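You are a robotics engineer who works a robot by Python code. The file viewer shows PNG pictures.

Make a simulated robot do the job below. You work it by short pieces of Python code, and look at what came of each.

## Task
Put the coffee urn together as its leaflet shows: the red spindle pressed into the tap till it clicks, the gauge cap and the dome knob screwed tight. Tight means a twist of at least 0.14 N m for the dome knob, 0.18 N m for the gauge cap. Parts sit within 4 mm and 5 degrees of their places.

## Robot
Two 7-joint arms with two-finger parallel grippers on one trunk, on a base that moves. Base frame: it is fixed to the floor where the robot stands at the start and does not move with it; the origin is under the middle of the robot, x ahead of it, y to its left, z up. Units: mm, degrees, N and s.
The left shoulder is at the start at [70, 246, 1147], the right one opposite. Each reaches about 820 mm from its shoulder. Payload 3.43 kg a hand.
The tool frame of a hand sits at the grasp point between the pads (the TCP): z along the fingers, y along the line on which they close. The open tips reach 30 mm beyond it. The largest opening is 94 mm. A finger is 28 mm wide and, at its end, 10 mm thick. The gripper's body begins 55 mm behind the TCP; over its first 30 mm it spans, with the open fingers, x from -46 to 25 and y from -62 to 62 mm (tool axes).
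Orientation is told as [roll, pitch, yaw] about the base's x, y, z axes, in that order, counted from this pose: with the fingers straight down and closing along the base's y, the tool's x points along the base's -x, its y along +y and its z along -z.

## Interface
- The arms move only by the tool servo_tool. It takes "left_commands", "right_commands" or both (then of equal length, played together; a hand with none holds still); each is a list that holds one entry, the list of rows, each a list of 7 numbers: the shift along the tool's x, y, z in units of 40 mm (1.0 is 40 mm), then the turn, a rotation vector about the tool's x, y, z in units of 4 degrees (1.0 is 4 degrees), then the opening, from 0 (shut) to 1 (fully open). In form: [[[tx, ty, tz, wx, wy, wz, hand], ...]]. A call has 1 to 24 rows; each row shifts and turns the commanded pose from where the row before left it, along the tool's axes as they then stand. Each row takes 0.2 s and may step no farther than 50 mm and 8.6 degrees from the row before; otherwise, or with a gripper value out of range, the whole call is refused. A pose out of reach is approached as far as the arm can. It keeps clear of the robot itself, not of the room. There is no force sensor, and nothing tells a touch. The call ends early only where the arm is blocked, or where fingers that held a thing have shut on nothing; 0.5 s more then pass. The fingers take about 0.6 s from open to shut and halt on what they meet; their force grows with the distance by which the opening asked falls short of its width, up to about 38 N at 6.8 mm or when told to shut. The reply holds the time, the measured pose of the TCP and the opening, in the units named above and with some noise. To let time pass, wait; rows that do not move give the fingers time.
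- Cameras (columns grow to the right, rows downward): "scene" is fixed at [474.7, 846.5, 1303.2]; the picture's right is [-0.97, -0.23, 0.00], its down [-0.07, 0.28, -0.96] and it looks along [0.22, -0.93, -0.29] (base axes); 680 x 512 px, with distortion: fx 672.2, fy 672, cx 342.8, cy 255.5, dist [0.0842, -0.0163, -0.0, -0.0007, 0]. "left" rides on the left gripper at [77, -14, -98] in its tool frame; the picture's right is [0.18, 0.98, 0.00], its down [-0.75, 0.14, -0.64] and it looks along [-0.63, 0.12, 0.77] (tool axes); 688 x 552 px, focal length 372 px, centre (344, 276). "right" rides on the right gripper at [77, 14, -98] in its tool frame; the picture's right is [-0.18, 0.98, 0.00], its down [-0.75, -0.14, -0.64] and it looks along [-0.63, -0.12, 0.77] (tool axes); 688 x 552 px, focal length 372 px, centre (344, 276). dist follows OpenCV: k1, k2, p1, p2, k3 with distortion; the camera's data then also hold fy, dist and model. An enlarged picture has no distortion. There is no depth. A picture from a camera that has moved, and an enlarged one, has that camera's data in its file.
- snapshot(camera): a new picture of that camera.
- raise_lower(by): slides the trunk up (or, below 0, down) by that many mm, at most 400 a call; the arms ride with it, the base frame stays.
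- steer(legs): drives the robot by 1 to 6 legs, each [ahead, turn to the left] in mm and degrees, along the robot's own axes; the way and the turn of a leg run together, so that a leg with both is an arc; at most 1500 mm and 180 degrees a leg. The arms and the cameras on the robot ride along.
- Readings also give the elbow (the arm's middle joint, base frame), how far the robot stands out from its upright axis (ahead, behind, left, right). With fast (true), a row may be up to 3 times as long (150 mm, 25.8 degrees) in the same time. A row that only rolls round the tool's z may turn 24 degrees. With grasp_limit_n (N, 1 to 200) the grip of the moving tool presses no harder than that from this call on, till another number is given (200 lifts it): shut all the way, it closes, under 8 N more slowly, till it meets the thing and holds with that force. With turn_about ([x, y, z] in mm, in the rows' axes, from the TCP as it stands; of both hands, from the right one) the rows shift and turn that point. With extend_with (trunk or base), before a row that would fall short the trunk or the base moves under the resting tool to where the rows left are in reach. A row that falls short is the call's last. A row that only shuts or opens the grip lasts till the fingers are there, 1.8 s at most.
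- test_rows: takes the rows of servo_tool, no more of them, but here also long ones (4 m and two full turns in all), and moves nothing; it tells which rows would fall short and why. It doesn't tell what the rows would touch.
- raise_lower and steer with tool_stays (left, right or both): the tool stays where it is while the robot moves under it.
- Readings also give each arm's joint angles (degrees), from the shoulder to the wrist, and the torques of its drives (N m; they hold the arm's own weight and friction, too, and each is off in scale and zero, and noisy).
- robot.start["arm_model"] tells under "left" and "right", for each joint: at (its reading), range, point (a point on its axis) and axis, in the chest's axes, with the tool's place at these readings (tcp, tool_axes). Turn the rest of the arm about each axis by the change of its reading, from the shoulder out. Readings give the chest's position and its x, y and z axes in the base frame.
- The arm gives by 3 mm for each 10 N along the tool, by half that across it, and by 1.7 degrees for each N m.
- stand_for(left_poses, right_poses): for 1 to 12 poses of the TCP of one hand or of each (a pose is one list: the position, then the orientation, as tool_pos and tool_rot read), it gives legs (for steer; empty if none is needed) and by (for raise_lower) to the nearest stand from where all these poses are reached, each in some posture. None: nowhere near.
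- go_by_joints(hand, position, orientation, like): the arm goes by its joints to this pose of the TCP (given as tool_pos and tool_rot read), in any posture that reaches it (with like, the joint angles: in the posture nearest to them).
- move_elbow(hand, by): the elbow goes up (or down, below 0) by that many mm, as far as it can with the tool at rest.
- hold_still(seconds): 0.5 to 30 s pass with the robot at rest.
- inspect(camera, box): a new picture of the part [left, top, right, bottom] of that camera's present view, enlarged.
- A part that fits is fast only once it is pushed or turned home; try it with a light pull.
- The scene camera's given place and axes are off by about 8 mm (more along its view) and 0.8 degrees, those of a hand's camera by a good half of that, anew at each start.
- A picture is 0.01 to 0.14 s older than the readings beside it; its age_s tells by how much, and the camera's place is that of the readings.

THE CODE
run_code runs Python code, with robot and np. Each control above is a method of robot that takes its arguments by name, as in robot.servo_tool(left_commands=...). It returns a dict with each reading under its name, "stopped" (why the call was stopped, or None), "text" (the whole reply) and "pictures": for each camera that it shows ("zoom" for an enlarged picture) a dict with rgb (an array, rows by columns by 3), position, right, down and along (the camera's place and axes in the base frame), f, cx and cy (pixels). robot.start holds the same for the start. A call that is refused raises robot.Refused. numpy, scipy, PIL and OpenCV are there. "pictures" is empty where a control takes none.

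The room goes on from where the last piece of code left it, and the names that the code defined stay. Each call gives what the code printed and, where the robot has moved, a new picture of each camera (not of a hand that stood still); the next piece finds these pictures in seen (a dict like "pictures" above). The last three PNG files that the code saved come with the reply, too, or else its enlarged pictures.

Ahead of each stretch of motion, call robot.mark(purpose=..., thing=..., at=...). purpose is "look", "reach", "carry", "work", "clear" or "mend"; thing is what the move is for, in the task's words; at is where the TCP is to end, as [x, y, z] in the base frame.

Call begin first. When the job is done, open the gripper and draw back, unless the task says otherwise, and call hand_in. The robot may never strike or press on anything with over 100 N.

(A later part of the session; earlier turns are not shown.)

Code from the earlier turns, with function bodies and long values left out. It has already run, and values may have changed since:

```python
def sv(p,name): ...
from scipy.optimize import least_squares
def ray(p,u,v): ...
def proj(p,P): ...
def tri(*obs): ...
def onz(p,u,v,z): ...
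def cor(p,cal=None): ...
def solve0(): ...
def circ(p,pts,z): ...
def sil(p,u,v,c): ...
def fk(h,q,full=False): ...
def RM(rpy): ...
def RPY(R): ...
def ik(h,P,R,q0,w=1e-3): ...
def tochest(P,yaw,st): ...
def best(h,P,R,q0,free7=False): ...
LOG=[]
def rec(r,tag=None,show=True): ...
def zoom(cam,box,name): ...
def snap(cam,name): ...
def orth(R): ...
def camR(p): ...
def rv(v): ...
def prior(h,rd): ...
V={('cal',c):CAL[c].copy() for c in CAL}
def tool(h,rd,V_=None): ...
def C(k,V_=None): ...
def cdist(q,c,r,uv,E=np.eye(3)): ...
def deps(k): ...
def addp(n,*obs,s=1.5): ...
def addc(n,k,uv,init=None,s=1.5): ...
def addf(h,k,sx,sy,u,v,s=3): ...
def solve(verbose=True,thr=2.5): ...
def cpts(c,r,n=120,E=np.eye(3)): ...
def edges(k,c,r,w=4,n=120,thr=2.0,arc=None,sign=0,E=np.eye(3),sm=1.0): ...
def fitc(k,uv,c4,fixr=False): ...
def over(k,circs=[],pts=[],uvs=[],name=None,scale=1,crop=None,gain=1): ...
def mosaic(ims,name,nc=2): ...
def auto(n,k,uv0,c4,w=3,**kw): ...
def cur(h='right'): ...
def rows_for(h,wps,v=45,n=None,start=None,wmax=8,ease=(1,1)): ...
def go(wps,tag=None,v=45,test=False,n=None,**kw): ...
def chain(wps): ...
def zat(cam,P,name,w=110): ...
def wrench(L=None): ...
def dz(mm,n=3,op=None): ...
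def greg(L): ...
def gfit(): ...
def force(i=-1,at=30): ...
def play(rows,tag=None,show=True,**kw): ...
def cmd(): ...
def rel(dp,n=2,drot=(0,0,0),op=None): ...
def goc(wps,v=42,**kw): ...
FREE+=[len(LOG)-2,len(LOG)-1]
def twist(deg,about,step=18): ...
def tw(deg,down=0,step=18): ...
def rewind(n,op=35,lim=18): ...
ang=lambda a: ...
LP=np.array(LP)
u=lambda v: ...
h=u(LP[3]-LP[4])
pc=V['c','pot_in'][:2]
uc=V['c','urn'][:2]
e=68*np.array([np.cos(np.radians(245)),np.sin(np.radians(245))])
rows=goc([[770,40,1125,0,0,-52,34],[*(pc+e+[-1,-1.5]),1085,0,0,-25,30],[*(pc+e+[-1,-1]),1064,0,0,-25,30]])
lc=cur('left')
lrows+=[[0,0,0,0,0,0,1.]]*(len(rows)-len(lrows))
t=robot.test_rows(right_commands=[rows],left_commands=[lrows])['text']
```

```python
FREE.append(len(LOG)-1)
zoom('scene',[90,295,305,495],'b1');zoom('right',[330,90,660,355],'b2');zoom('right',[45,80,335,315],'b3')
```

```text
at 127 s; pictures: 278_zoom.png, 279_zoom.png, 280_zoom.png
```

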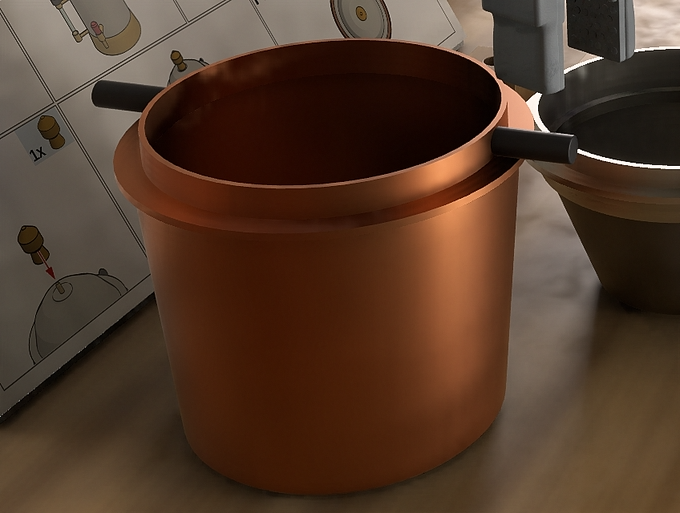

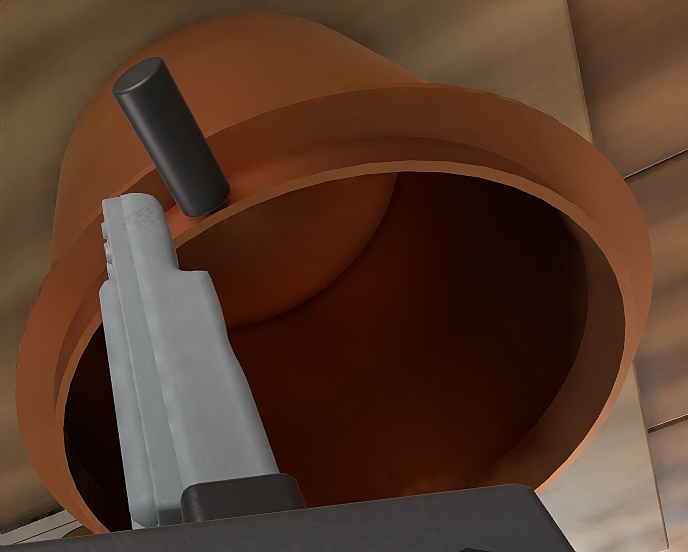

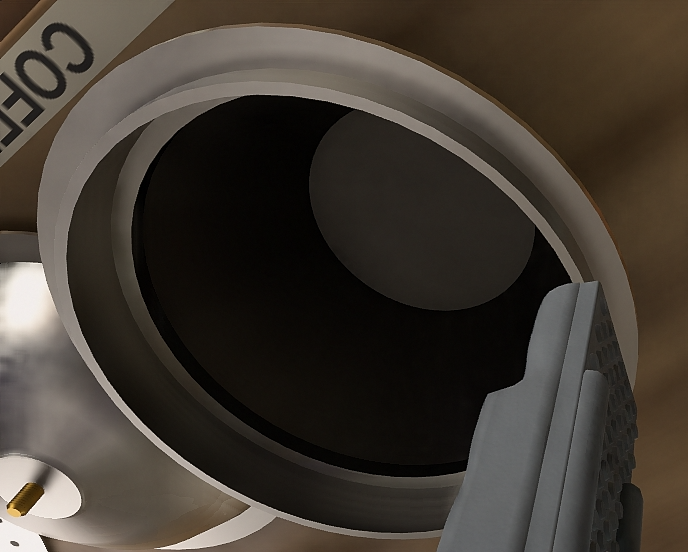

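```python
ims=[auto('pot2','b1',[(144,128),(220,66),(360,42),(460,58),(502,103),(440,158),(300,184),(190,170)],[745,275,1021.5,66.8],sign=1),
auto('pot2','b2',[(63,430),(100,325),(200,233),(410,171),(560,212),(625,340),(590,432),(100,525)],[745,275,1021.5,66.8],sign=1,arc=[(20,175),(260,300)]),
auto('bask_in','b3',[(66,250),(130,135),(270,95),(430,141),(560,260),(130,405),(250,500),(400,534)],[649.5,143.3,977.4,63.7],sign=1,arc=[(130,370)]),
auto('bask_in','bask',None,[649.5,143.3,977.4,63.7],sign=1)]
addp('h1b',('b1',574,149),('b2',137,75),s=2);addp('h2b',('b1',95,94),('b1',95,94.1)) if False else None
addp('stud_top',('b3',15,511),s=2)
solve(['pot2','bask_in','bask','h1b','stud_top',len(LOG)-1]);print(cur())
h2=onz(C('b1'),95,94,V['p','h1b'][2]);print(h2,ang(V['p','h1b']-h2),ang(V['p','h1b'][:2]-V['c','pot2'][:2]))
p2=V['c','pot2']
for z in [1008,1009,1010,1011,1012]: print(z,fitc('b2',[(16,400),(410,86),(652,270),(560,128),(250,120),(630,365)],[p2[0],p2[1],z,80])[0])
for z in [890,891,892]: print(z,fitc('b1',[(190,445),(240,483),(320,495),(420,478),(490,425)],[p2[0],p2[1],z,64])[0])
print(sil(C('b1'),141,220,p2),sil(C('b1'),519,175,p2),sil(C('b1'),184,425,p2),sil(C('b1'),505,385,p2))
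mosaic(ims,'m1.png')
```

```text
pot2 b1 [ 756.98  272.09 1021.5    66.76] 120 0.14
pot2 b2 [ 753.03  272.76 1021.5    66.77] 54 0.2
bask_in b3 [647.57 142.78 977.4   63.12] 68 0.17
bask_in bask [649.45 143.32 977.4   63.12] 90 0.15
cost 137.3 big: [('pot_fl@A6', np.float64(3.4)), ("('st', 'right', 67)", np.float64(2.9))]
('p', 'stud_top') [633.21  -9.33 955.25] +- [0.4 0.4 0.8]
('c', 'bask') [649.12 143.33 977.25  65.98] +- [0.4 0.6 0.8 0.2]
('c', 'pot2') [ 755.7   273.03 1021.73   66.89] +- [0.7 0.7 0.9 0.2]
('st', 'right', 67) [ 2.06  0.14  0.72  0.07  0.03 -0.06] +- [0.5 0.6 0.4 0.1 0.1 0.1]
('c', 'bask_in') [649.64 141.82 976.52  63.44] +- [0.5 0.9 0.9 0.2]
('p', 'h1b') [ 655.5   276.26 1015.87] +- [0.7 0.8 1.2]
[ 670.73  240.83 1064.43   -0.14    0.3   -25.06]
[ 856.08  272.17 1015.87] 178.83276453683908 178.15759250248422
1008 [ 757.71  272.64 1008.     80.14]
1009 [ 756.74  272.73 1009.     79.63]
1010 [ 755.77  272.82 1010.     79.12]
1011 [ 754.8   272.91 1011.     78.62]
1012 [ 753.83  272.99 1012.     78.11]
890 [757.62 269.59 890.    63.77]
891 [756.92 270.98 891.    63.61]
892 [756.22 272.36 892.    63.46]
-71.44156455900824 72.35140361752678 -63.82888640830905 63.533238130566055
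at 127 s; pictures: m1.png
```

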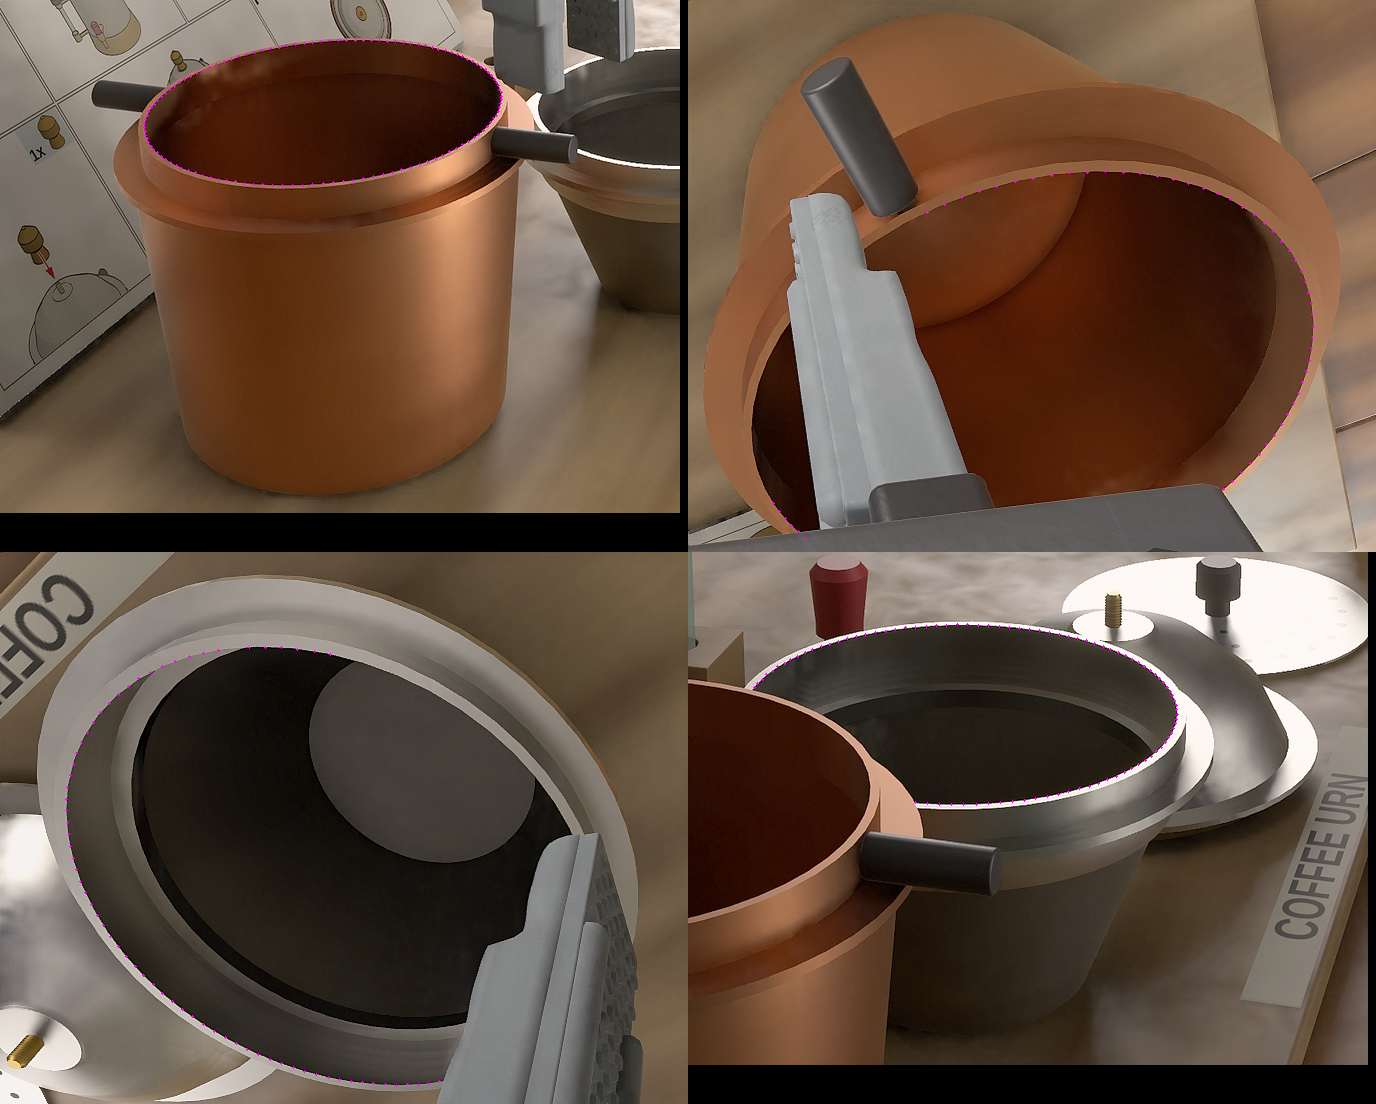

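```python
pc=np.array([756,272.8]);e=67.2*np.array([np.cos(np.radians(245)),np.sin(np.radians(245))]);g=pc+e-[1.2,-1]
robot.mark(purpose="reach",thing="copper pot",at=[*(pc+e),1041.3])
r=play(goc([[g[0]-1,g[1]+.5,1060,0,0,-25,28],[*g,1040.8,0,0,-25,24]],v=20))
zat('scene',[*(pc+e),1025],'c1',130);zoom('right',[230,100,530,340],'c2');print(cur())
mosaic([over('c1',[V['c','pot2']]),over('c2',[V['c','pot2']])],'m1.png')
```

```text
128.4 stopped None pos [725.7, 213.7, 1042.0] rot [-0.2, 0.4, -24.9] w 24.8 
  q [128.3, -9.9, 27.1, 76.9, -1.4, -63.3, 102.3] tq [15.64, 3.53, 2.18, -7.05, -0.09, 0.12, -0.01] chest [221.5, 8.0, 1249.5]
  cmd [ 726.4  212.9 1040.8    0.     0.   -25. ] F [ 0.61  0.08 -0.38]
[ 725.84  213.13 1042.03   -0.21    0.38  -24.9 ]
at 128 s; pictures: scene, right, m1.png
```

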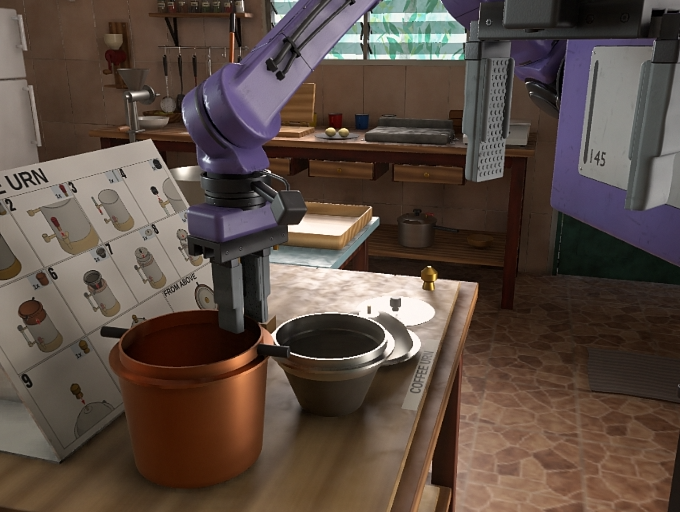

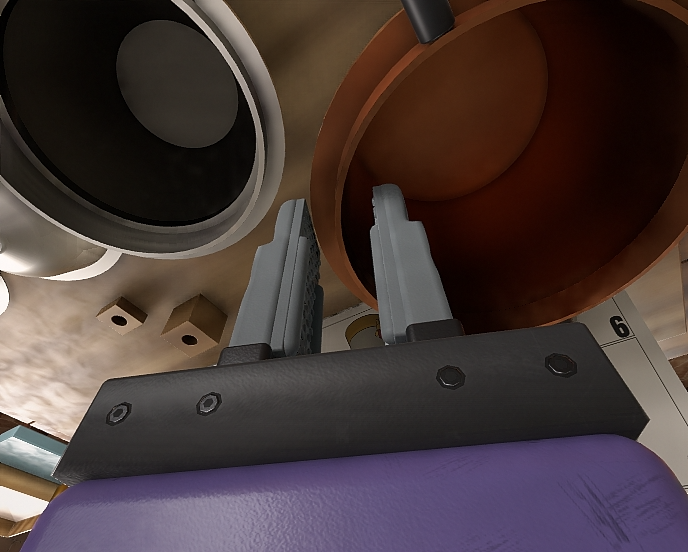

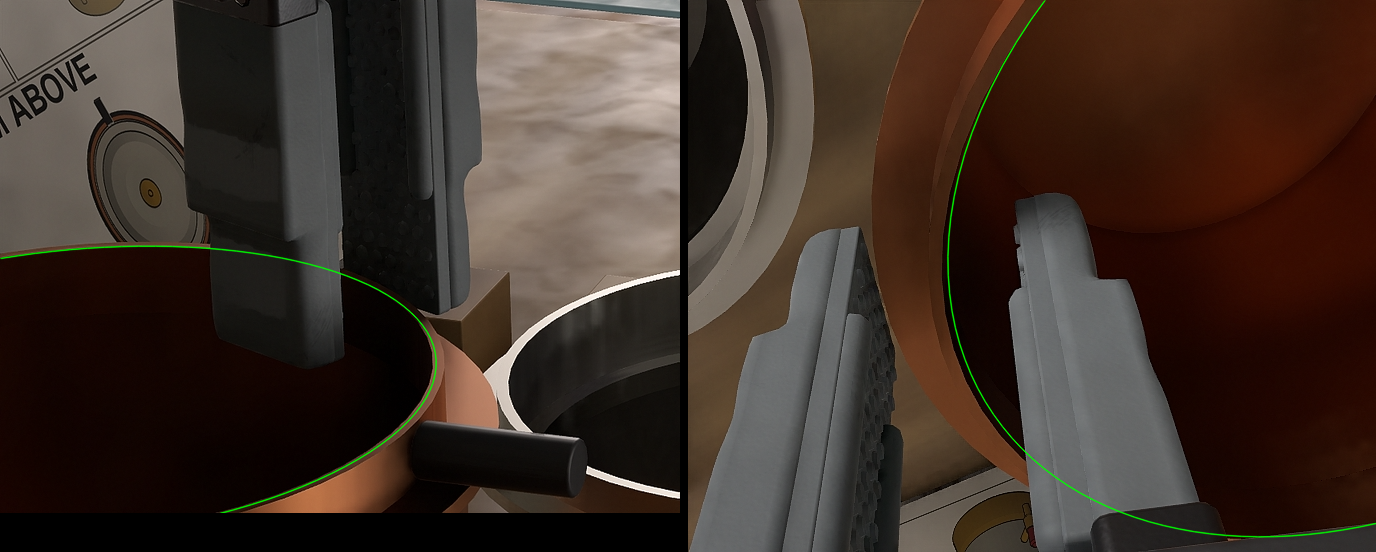

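```python
FREE.append(len(LOG)-1)
r=play(rel([1,-.6,-.9],1,op=20)+[[0,0,0,0,0,0,0]],grasp_limit_n=200)
robot.mark(purpose="carry",thing="copper pot",at=[*(uc+e),1115])
r=play(rel([0,0,6],2)+dz(-20,3))
zoom('scene',[85,275,300,480],'d1');zoom('right',[290,0,688,345],'d2');print(cur())
```

```text
128.9 stopped None pos [727.8, 212.7, 1040.3] rot [-0.1, 0.3, -25.1] w 2.9 
  q [128.1, -9.9, 26.9, 76.8, -1.5, -63.2, 102.3] tq [14.78, 3.47, 2.17, -6.8, -0.03, 0.2, -0.04] chest [221.5, 7.7, 1249.5]
  cmd [ 727.4  212.3 1039.9    0.     0.   -25. ] F [ 0.56  0.57 -2.  ]
130.5 stopped None pos [726.2, 212.5, 1064.7] rot [-0.5, 0.2, -24.9] w 3.2 
  q [130.9, -9.5, 27.7, 77.0, 0.4, -66.5, 103.0] tq [18.44, 5.44, 2.82, -8.14, 0.03, 0.29, -0.02] chest [221.9, 9.0, 1252.0]
  cmd [ 727.4  212.3 1065.9    0.     0.   -25. ] F [0.14 0.54 4.95]
[ 725.83  212.63 1065.15   -0.52    0.24  -24.91]
at 130 s; pictures: scene, right, 287_zoom.png, 288_zoom.png
```

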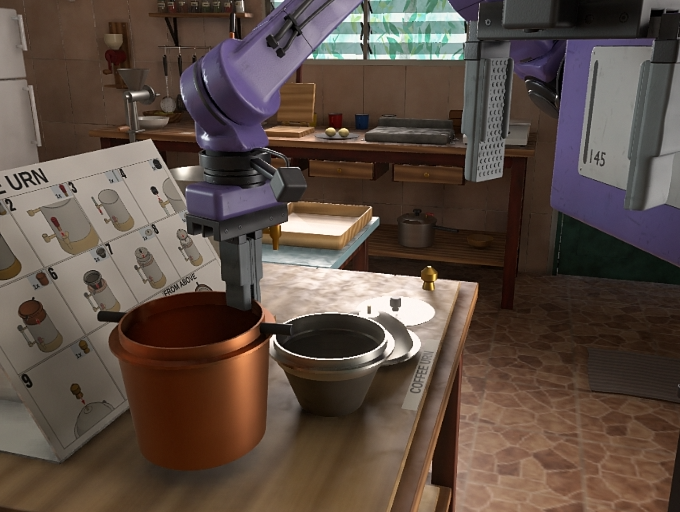

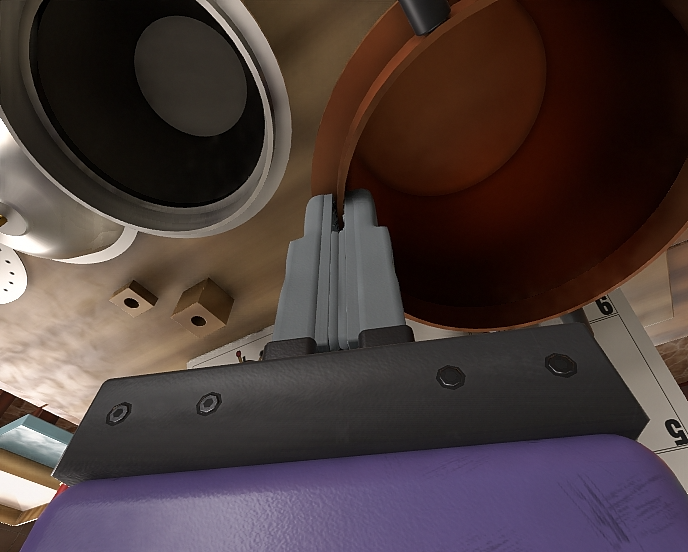

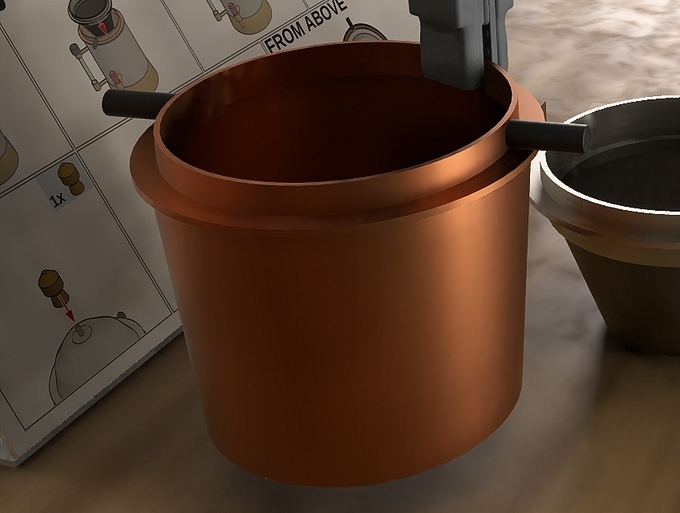

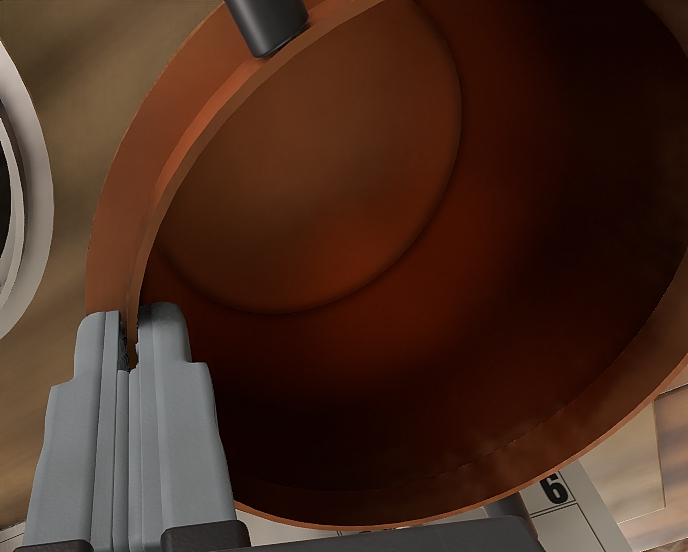

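```python
def posefit(obs,c0,t0=(0,0),w=3,refine=True):
    obs=[list(o) for o in obs];x=np.r_[c0,t0].astype(float)
    def res(x):
        E=rv([x[3],x[4],0]);return np.concatenate([cdist(C(o[0]),x[:3]+E[:,2]*o[1],o[2],np.array(o[3],float),E)/np.sqrt(max(1,len(o[3])/10)) for o in obs])
    for it in range(3 if refine else 1):
        if all(o[3] is not None for o in obs): x=least_squares(res,x,loss='soft_l1',f_scale=.4).x
        E=rv([x[3],x[4],0])
        if refine and it<2:
            for o in obs:
                if len(o)>4: o[3]=edges(o[0],x[:3]+E[:,2]*o[1],o[2],w=w,E=E,**o[4])
    print('pose',x,'res',[(len(o[3]),np.median(np.abs(cdist(C(o[0]),x[:3]+E[:,2]*o[1],o[2],np.array(o[3],float),E))).round(1)) for o in obs])
    return x[:3],E,obs
pc3,E,ob=posefit([('d1',0,66.8,[(158,130),(230,72),(370,44),(517,100),(450,152),(300,183),(200,170)],dict(sign=1,arc=[(-70,210)])),
 ('d1',-130,63.6,[(215,448),(265,478),(340,487),(440,465),(510,415)]),
 ('d2',0,66.8,[(140,290),(180,185),(290,63),(380,3),(260,513),(380,525),(550,470),(680,365)])],[755,270,1043])
P,T=tool('right',len(LOG)-1);pot_t=T.T@(pc3-P);potn_t=T.T@E[:,2];print(pot_t,potn_t)
```

```text
pose [ 754.23  273.57 1042.44   -1.41    0.4 ] res [(94, np.float64(0.5)), (5, np.float64(0.8)), (8, np.float64(1.7))]
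[-0.19 67.44 22.09] [ 0.01  0.02 -1.  ]
at 130 s; pictures: none, as the robot has not moved
```

```python
c=cmd();Rn=rv([1.4,-.4,0])@RM([0,0,-25.6]);rp=RPY(Rn)
off=pc3-cur()[:3];off=rv([0,0,-.6])@off
tg=uc-off[:2]-[.8,.3];print(rp,tg)
rows=goc([[c[0],c[1]-6,1150,*(rp*[.4,.4,1])],[768,-40,1240,*rp],[850,-235,1258,*rp],[tg[0],tg[1],1252,*rp]],v=35)
t=robot.test_rows(right_commands=[rows[:24]])['text'];print(len(rows),t)
if t.startswith('every') and len(rows)<=24:
    r=play(rows)
    zoom('scene',[115,65,300,205],'e1');zoom('right',[290,0,688,345],'e2');print(cur())
```

```text
[  1.44   0.24 -25.6 ] [ 940.3  -307.82]
22 every row is in reach
136.1 stopped None pos [942.0, -307.3, 1254.0] rot [1.1, 0.3, -25.7] w 3.2 
  q [140.4, 47.9, 23.0, 45.4, -10.5, -117.8, 70.2] tq [15.82, -10.77, 5.95, -5.97, 0.27, 0.37, 0.09] chest [222.4, 7.7, 1251.3]
  cmd [ 940.3  -307.82 1252.      1.44    0.24  -25.6 ] F [0.63 0.99 4.51]
[ 941.83 -306.59 1253.55    1.08    0.33  -25.71]
at 136 s; pictures: scene, right, 292_zoom.png, 293_zoom.png
```

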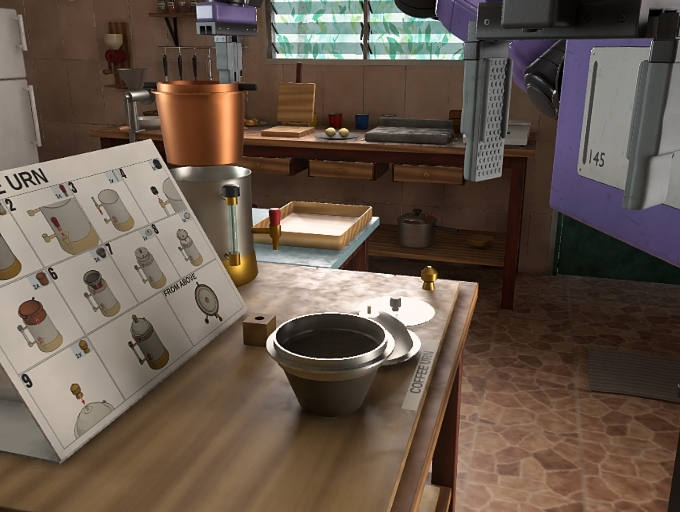

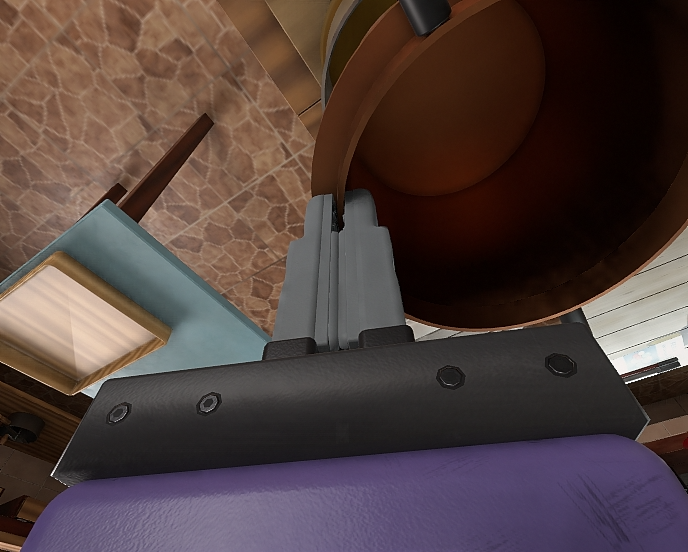

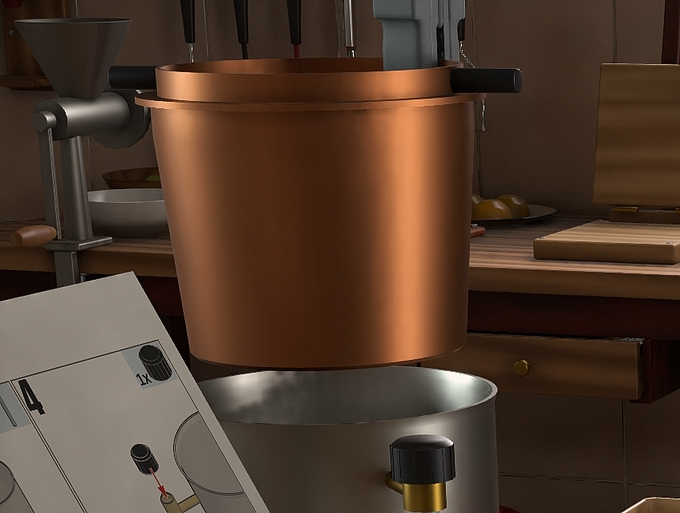

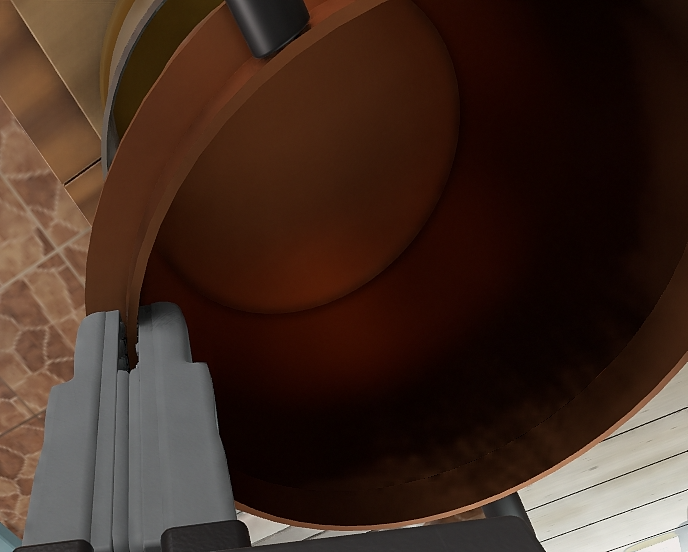

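```python
P,T=tool('right',len(LOG)-1);pcn=P+T@pot_t;n=T@potn_t;print(pcn,n,V['c','urn'])
print('pot sides top',sil(C('e1'),155,72,uc),sil(C('e1'),452,72,uc),'flange',sil(C('e1'),135,99,uc),'bottom',sil(C('e1'),190,345,uc),sil(C('e1'),467,338,uc),'urn',sil(C('e1'),497,389,uc))
o,d=ray(C('e1'),310,111);print('flange underside front',o+d*((uc[1]+73)-o[1])/d[1]);o,d=ray(C('e1'),310,73);print('rim front',o+d*((uc[1]+63)-o[1])/d[1])
mosaic([over('e1',[V['c','urn'],np.r_[pcn,69.1],np.r_[pcn-130*n,63.6]]),over('e2',[V['c','urn'],np.r_[pcn,66.8]])],'m1.png')
```

```text
[ 971.33 -245.5  1232.73] [-0. -0.  1.] [ 970.14 -246.74 1081.59   76.93]
pot sides top -70.58432462590322 62.333719002912616 flange -80.24696806151776 bottom -64.6122185931027 63.80652810534289 urn 76.98887446212318
flange underside front [ 939.71 -173.88 1218.38]
rim front [ 943.25 -183.88 1233.61]
at 136 s; pictures: m1.png
```

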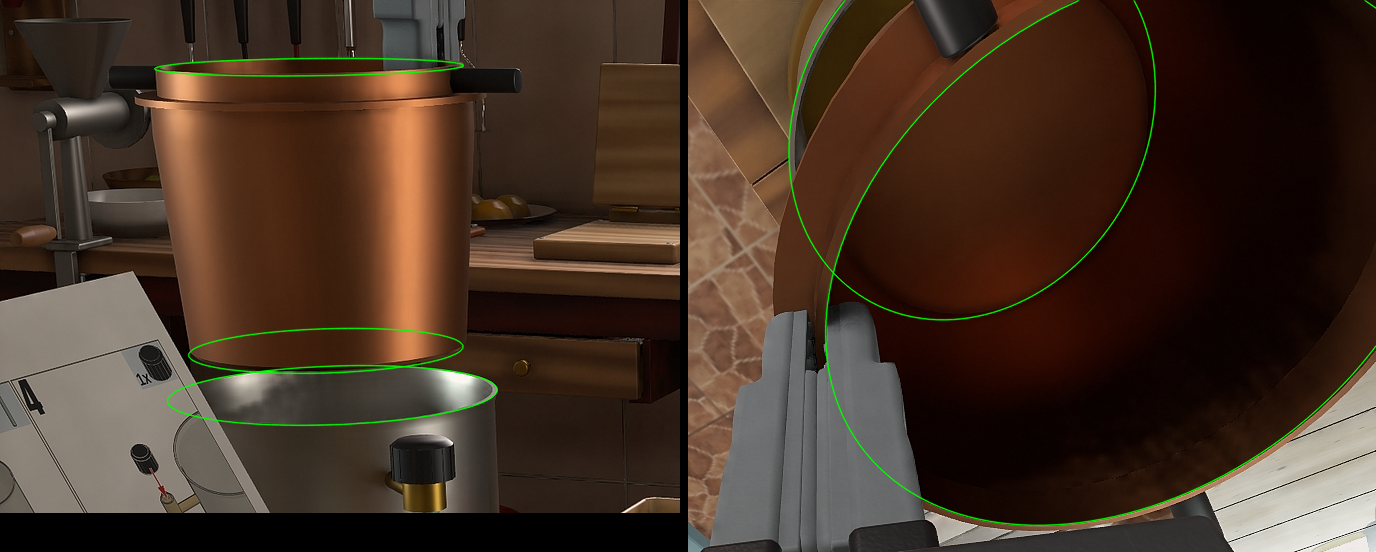

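```python
c=cmd();r=play(goc([[c[0]-.9,c[1]-.8,c[2]-127,*c[3:]]],v=20))
zoom('scene',[140,130,280,235],'f1');zoom('right',[290,0,688,345],'f2');print(cur())
P,T=tool('right',len(LOG)-1);pcn=P+T@pot_t;n=T@potn_t;print(pcn,n)
mosaic([over('f1',[V['c','urn'],np.r_[pcn,69.1]]),over('f2',[V['c','urn'],np.r_[pcn,66.8]])],'m1.png')
```

```text
138.4 stopped None pos [940.4, -307.7, 1124.4] rot [1.3, 0.4, -25.8] w 3.2 
  q [137.3, 56.9, 20.6, 60.9, -25.7, -95.5, 64.8] tq [14.09, -10.43, 6.75, -5.31, 0.0, -0.21, -0.05] chest [222.5, 7.9, 1253.0]
  cmd [ 939.4  -308.62 1125.      1.44    0.24  -25.6 ] F [-1.88 -0.4   3.31]
[ 940.1  -307.68 1124.37    1.29    0.35  -25.84]
[ 969.76 -246.58 1103.8 ] [-0. -0.  1.]
at 138 s; pictures: scene, right, m1.png
```

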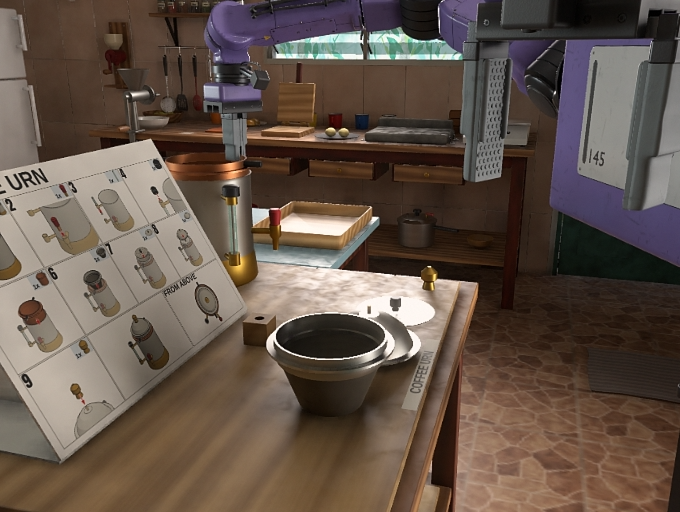

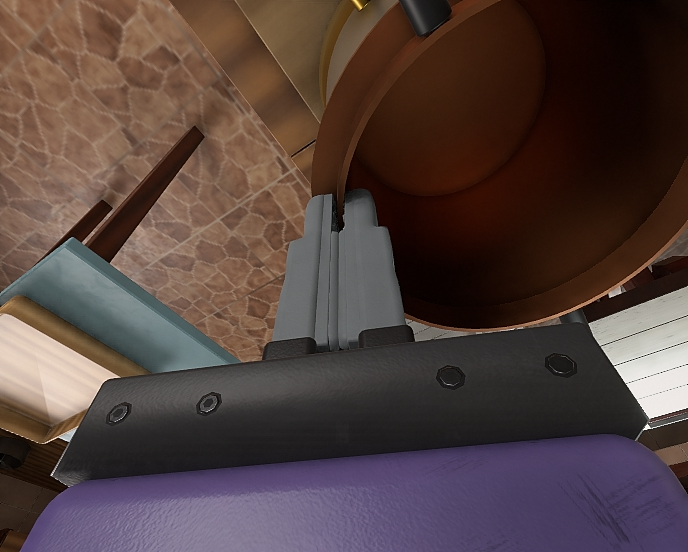

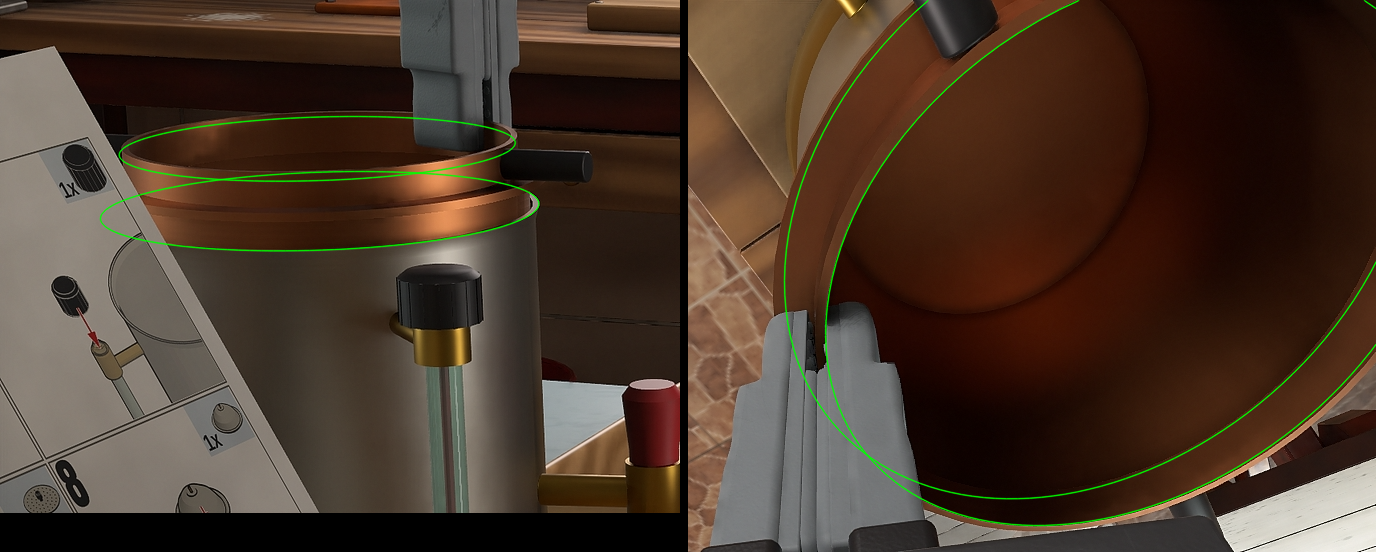

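```python
r=play(rel([.6,0,-7],2)+dz(4.8,2))
for i in range(2):
    if force()[0][2]<.8: break
    r=play(dz(1.5,1))
if force()[0][2]<1.5:
    robot.mark(purpose="clear",thing="copper pot",at=[941,-308,1150])
    r=play([[0,0,0,0,0,0,20/94]]+dz(-36,3,op=24))
zoom('scene',[140,130,280,235],'g1');zoom('right',[270,0,688,345],'g2');print(cur())
```

```text
139.4 stopped None pos [940.3, -308.2, 1116.9] rot [1.1, 0.1, -25.6] w 3.2 
  q [136.1, 56.8, 20.5, 61.0, -26.3, -93.7, 64.0] tq [11.71, -9.5, 5.97, -3.27, 0.52, 0.38, 0.0] chest [220.6, 8.6, 1252.6]
  cmd [ 940.03 -308.5  1113.2     1.44    0.24  -25.6 ] F [-0.26  2.57 -3.84]
141.4 stopped None pos [939.9, -309.6, 1149.9] rot [1.2, 0.2, -25.6] w 24.3 
  q [139.1, 55.2, 19.8, 59.0, -22.9, -98.8, 65.2] tq [12.51, -10.92, 6.17, -5.01, -0.01, 0.1, 0.03] chest [220.8, 8.7, 1252.5]
  cmd [ 939.78 -309.38 1149.19    1.44    0.24  -25.6 ] F [ 0.    0.11 -0.13]
[ 939.66 -308.69 1150.27    1.26    0.2   -25.7 ]
at 141 s; pictures: scene, right, 301_zoom.png, 302_zoom.png
```

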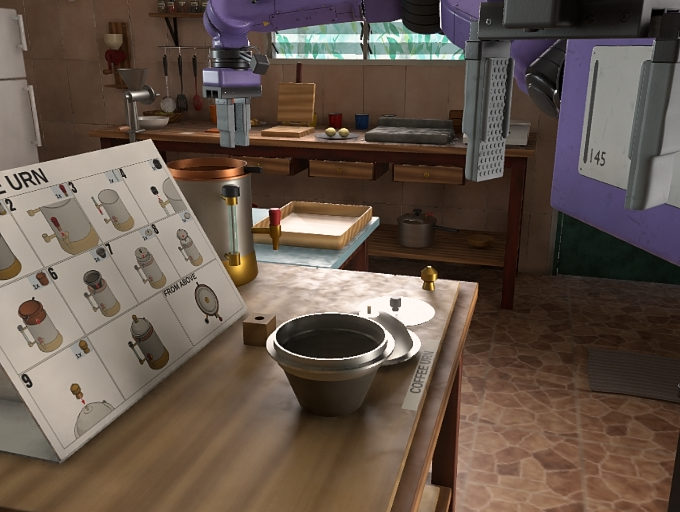

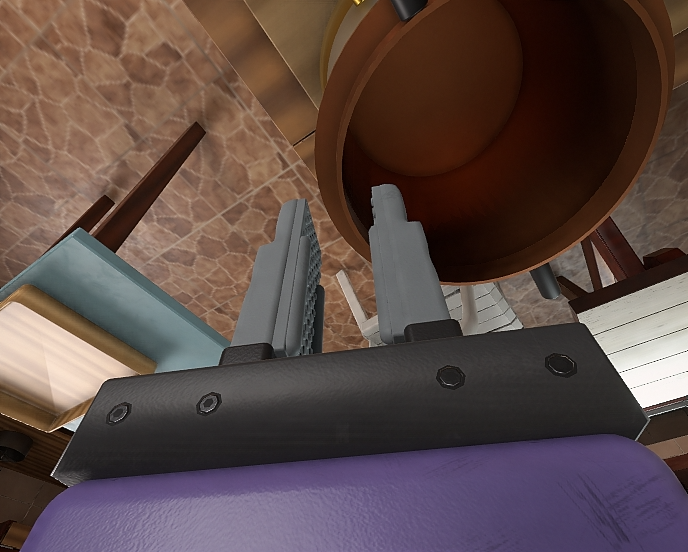

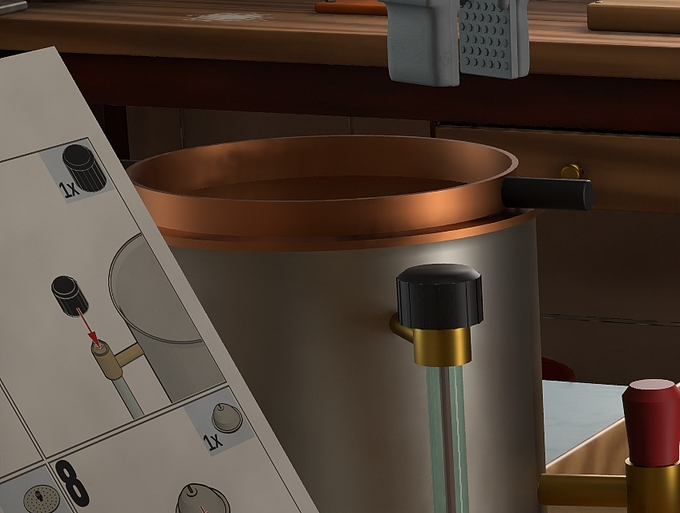

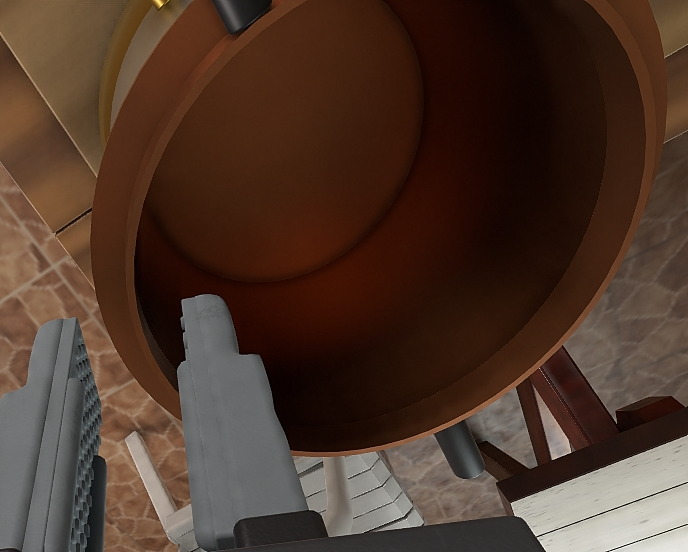

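```python
FREE.append(len(LOG)-1)
pc4,E,ob=posefit([('g1',0,69.1,[(130,167),(200,145),(330,135),(450,139),(520,164),(480,183),(400,194),(280,200),(160,193)]),
 ('g2',0,66.8,[(135,260),(170,130),(260,37),(646,160),(625,50),(600,292),(480,408),(330,452),(160,360)],dict(arc=[(-60,70),(160,235)],sign=1,thr=.8))],[970,-247,1096])
hA=onz(C('g2'),470,471,pc4[2]-6);print('far handle',hA,ang(pc4-hA),'near handle root',ang(onz(C('g2'),250,14,pc4[2]-6)-pc4))
bc=np.array([649.3,142.8]);eb=63.85*np.array([np.cos(np.radians(245)),np.sin(np.radians(245))]);g=bc+eb
robot.mark(purpose="reach",thing="filter basket",at=[*g,999])
r=play(goc([[790,-110,1135,.6,.1,-25.3,26],[g[0]+3,g[1]-4,1045,0,0,-25,26],[g[0]-.5,g[1],1020,0,0,-25,26]]))
zoom('scene',[255,280,430,420],'h1');zoom('right',[270,0,688,345],'h2');print(cur())
mosaic([over('h1',[V['c','bask']]),over('h2',[V['c','bask_in'],V['c','bask_fl']])],'m1.png')
```

```text
pose [ 968.42 -247.06 1096.72   -0.      0.25] res [(9, np.float64(1.0)), (62, np.float64(0.1))]
far handle [1069.93 -247.88 1090.72] 179.54034752422496 near handle root 179.4711373331857
145.1 stopped None pos [622.9, 87.9, 1021.3] rot [-0.3, 0.0, -25.0] w 27.3 
  q [137.6, 14.4, 35.9, 120.0, -40.5, -49.7, 128.2] tq [11.71, 1.79, 4.51, -3.83, -0.09, 0.12, -0.01] chest [220.7, 9.0, 1252.8]
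  cmd [ 621.82   84.93 1020.      0.      0.    -25.  ] F [-0.   -0.14 -0.65]
[ 622.74   87.78 1021.42   -0.3     0.03  -25.01]
at 145 s; pictures: scene, right, m1.png
```

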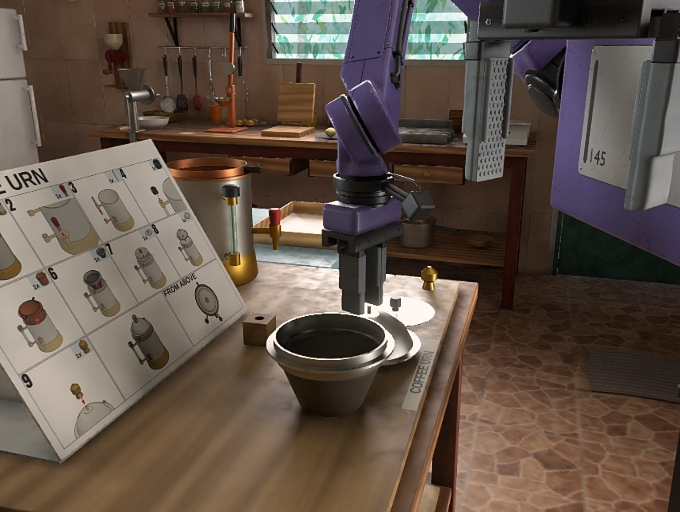

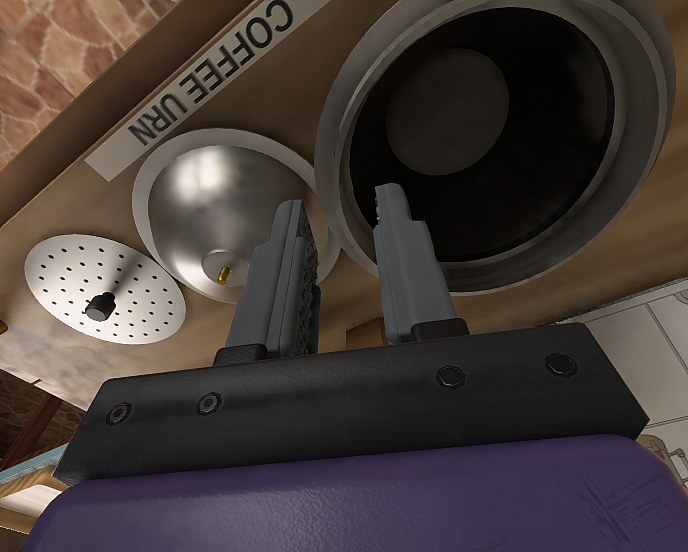

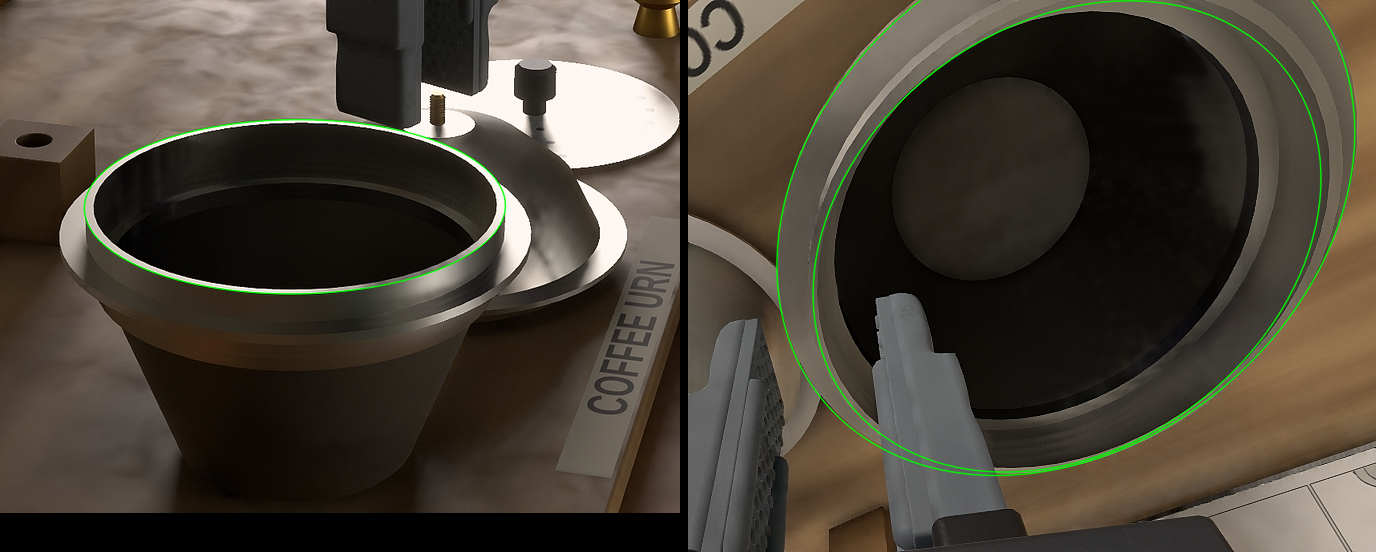

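```python
FREE.append(len(LOG)-1)
I=auto('bask_led','h2',[(147,255),(400,11),(570,150),(320,418),(490,339),(520,50),(180,360)],V['c','bask_led'],arc=[(-60,170)],sign=1)
solve(['bask_led','bask','bask_in','bask_fl',len(LOG)-1]);c=cur();print(c)
bc=(V['c','bask_led'][:2]+V['c','bask'][:2])/2;g=bc+eb;print(g)
d=np.r_[g-c[:2],998.4-c[2]]+[0,.5,0]
k=cmd();r=play(goc([[*(k[:3]+d),0,0,-25,20]],v=11)+[[0,0,0,0,0,0,0]])
robot.mark(purpose="carry",thing="filter basket",at=[*(uc+eb),1130])
r=play(rel([0,0,6],2)+dz(-24,3))
zoom('scene',[255,270,430,410],'i1');zoom('right',[290,0,688,345],'i2');print(cur())
```

```text
bask_led h2 [648.47 143.83 957.15  58.24] 71 0.17
cost 138.8 big: [('pot_fl@A6', np.float64(3.4)), ("('st', 'right', 67)", np.float64(2.9))]
('c', 'bask') [649.08 143.48 977.19  66.  ] +- [0.4 0.6 0.8 0.2]
('c', 'bask_led') [649.11 143.34 956.9   58.48] +- [0.4 0.4 1.  0.2]
('c', 'bask_fl') [649.12 143.32 967.76  74.23] +- [0.4 0.4 0.9 0.1]
('c', 'bask_in') [649.65 141.8  976.38  63.47] +- [0.4 0.9 0.9 0.2]
('st', 'right', 75) [ 0.31 -0.47  0.23 -0.01 -0.01 -0.01] +- [0.4 0.4 0.5 0.1 0.1 0.1]
[ 623.05   87.31 1021.65   -0.29    0.01  -25.01]
[622.11  85.54]
146.7 stopped None pos [623.9, 85.3, 995.8] rot [-0.3, 0.0, -24.9] w 11.5 
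  q [134.6, 12.8, 34.5, 119.6, -44.4, -46.2, 129.2] tq [12.19, 1.86, 5.03, -4.31, 0.04, 0.01, 0.04] chest [220.9, 7.7, 1250.9]
  cmd [620.88  83.66 996.75   0.     0.   -25.  ] F [-0.07 -0.22  2.25]
148.3 stopped None pos [620.4, 83.0, 1027.2] rot [-0.3, 0.0, -24.9] w 11.5 
  q [139.0, 15.1, 35.9, 121.0, -39.4, -50.5, 127.8] tq [12.36, 1.87, 5.2, -4.84, 0.03, 0.05, -0.01] chest [220.9, 7.7, 1250.9]
  cmd [ 620.88   83.66 1026.75    0.      0.    -25.  ] F [-0.11 -0.18  3.34]
[ 620.56   83.6  1027.03   -0.44    0.04  -24.95]
at 148 s; pictures: scene, right, 310_zoom.png, 311_zoom.png
```

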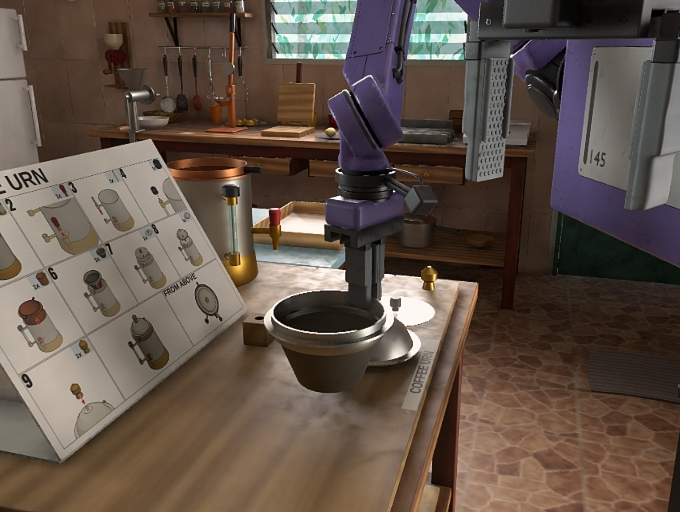

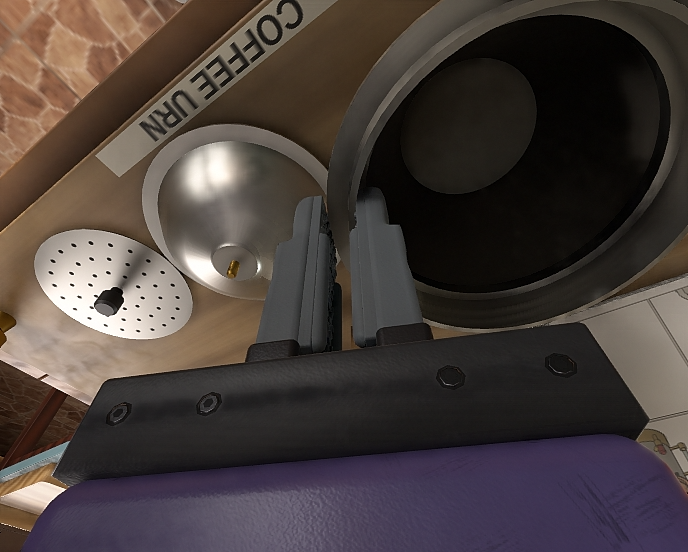

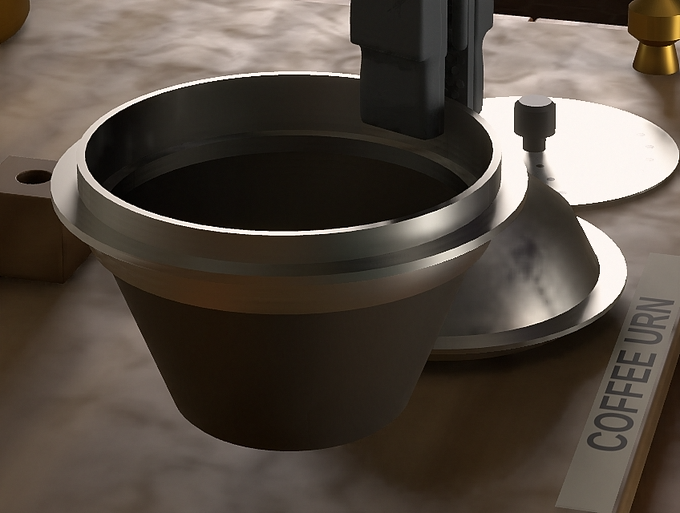

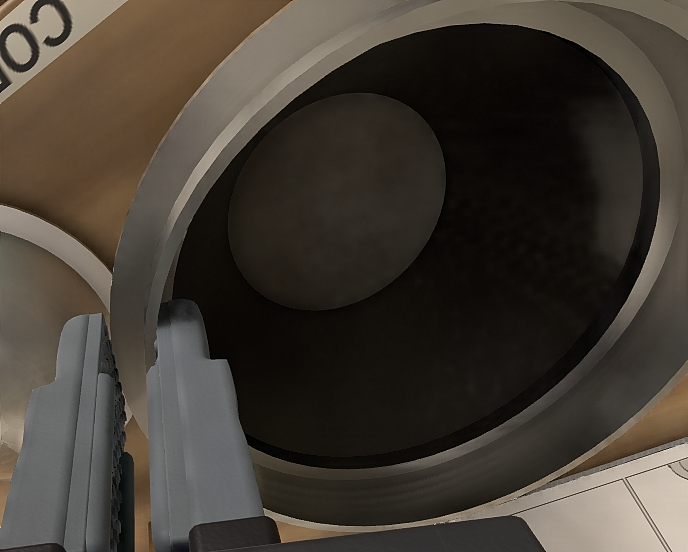

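```python
bc3,E,ob=posefit([('i1',0,66,[(77,160),(150,94),(300,71),(502,160),(430,214),(290,236),(140,215)],dict(sign=-1,arc=[(-70,210)])),
 ('i2',-20.3,58.5,[(480,23),(660,185),(600,60),(610,325),(480,432),(340,469),(260,453)],dict(sign=1,arc=[(-50,160)]))],[646,139,1007])
P,T=tool('right',len(LOG)-1);bk_t=T.T@(bc3-P);bkn_t=T.T@E[:,2];print(bk_t,bkn_t)
fl=bk_t+bkn_t*(-9.4)+74.2*u(np.array([0,-1,0])-bkn_t*(bkn_t@[0,-1,0]));print('flange edge in tool',fl)
zat('scene',P+[0,0,-25],'i3',110);zoom('right',[280,165,395,257],'i4')
mosaic([over('i3',gain=1.5,crop=[200,120,520,400],scale=2),over('i4',gain=1.5)],'m1.png')
```

```text
pose [ 650.35  144.79 1008.06   -0.46    0.27] res [(75, np.float64(0.1)), (70, np.float64(0.0))]
[-1.22 68.19 18.45] [-0.  0. -1.]
flange edge in tool [-1.22 -6.02 27.73]
at 148 s; pictures: m1.png
```

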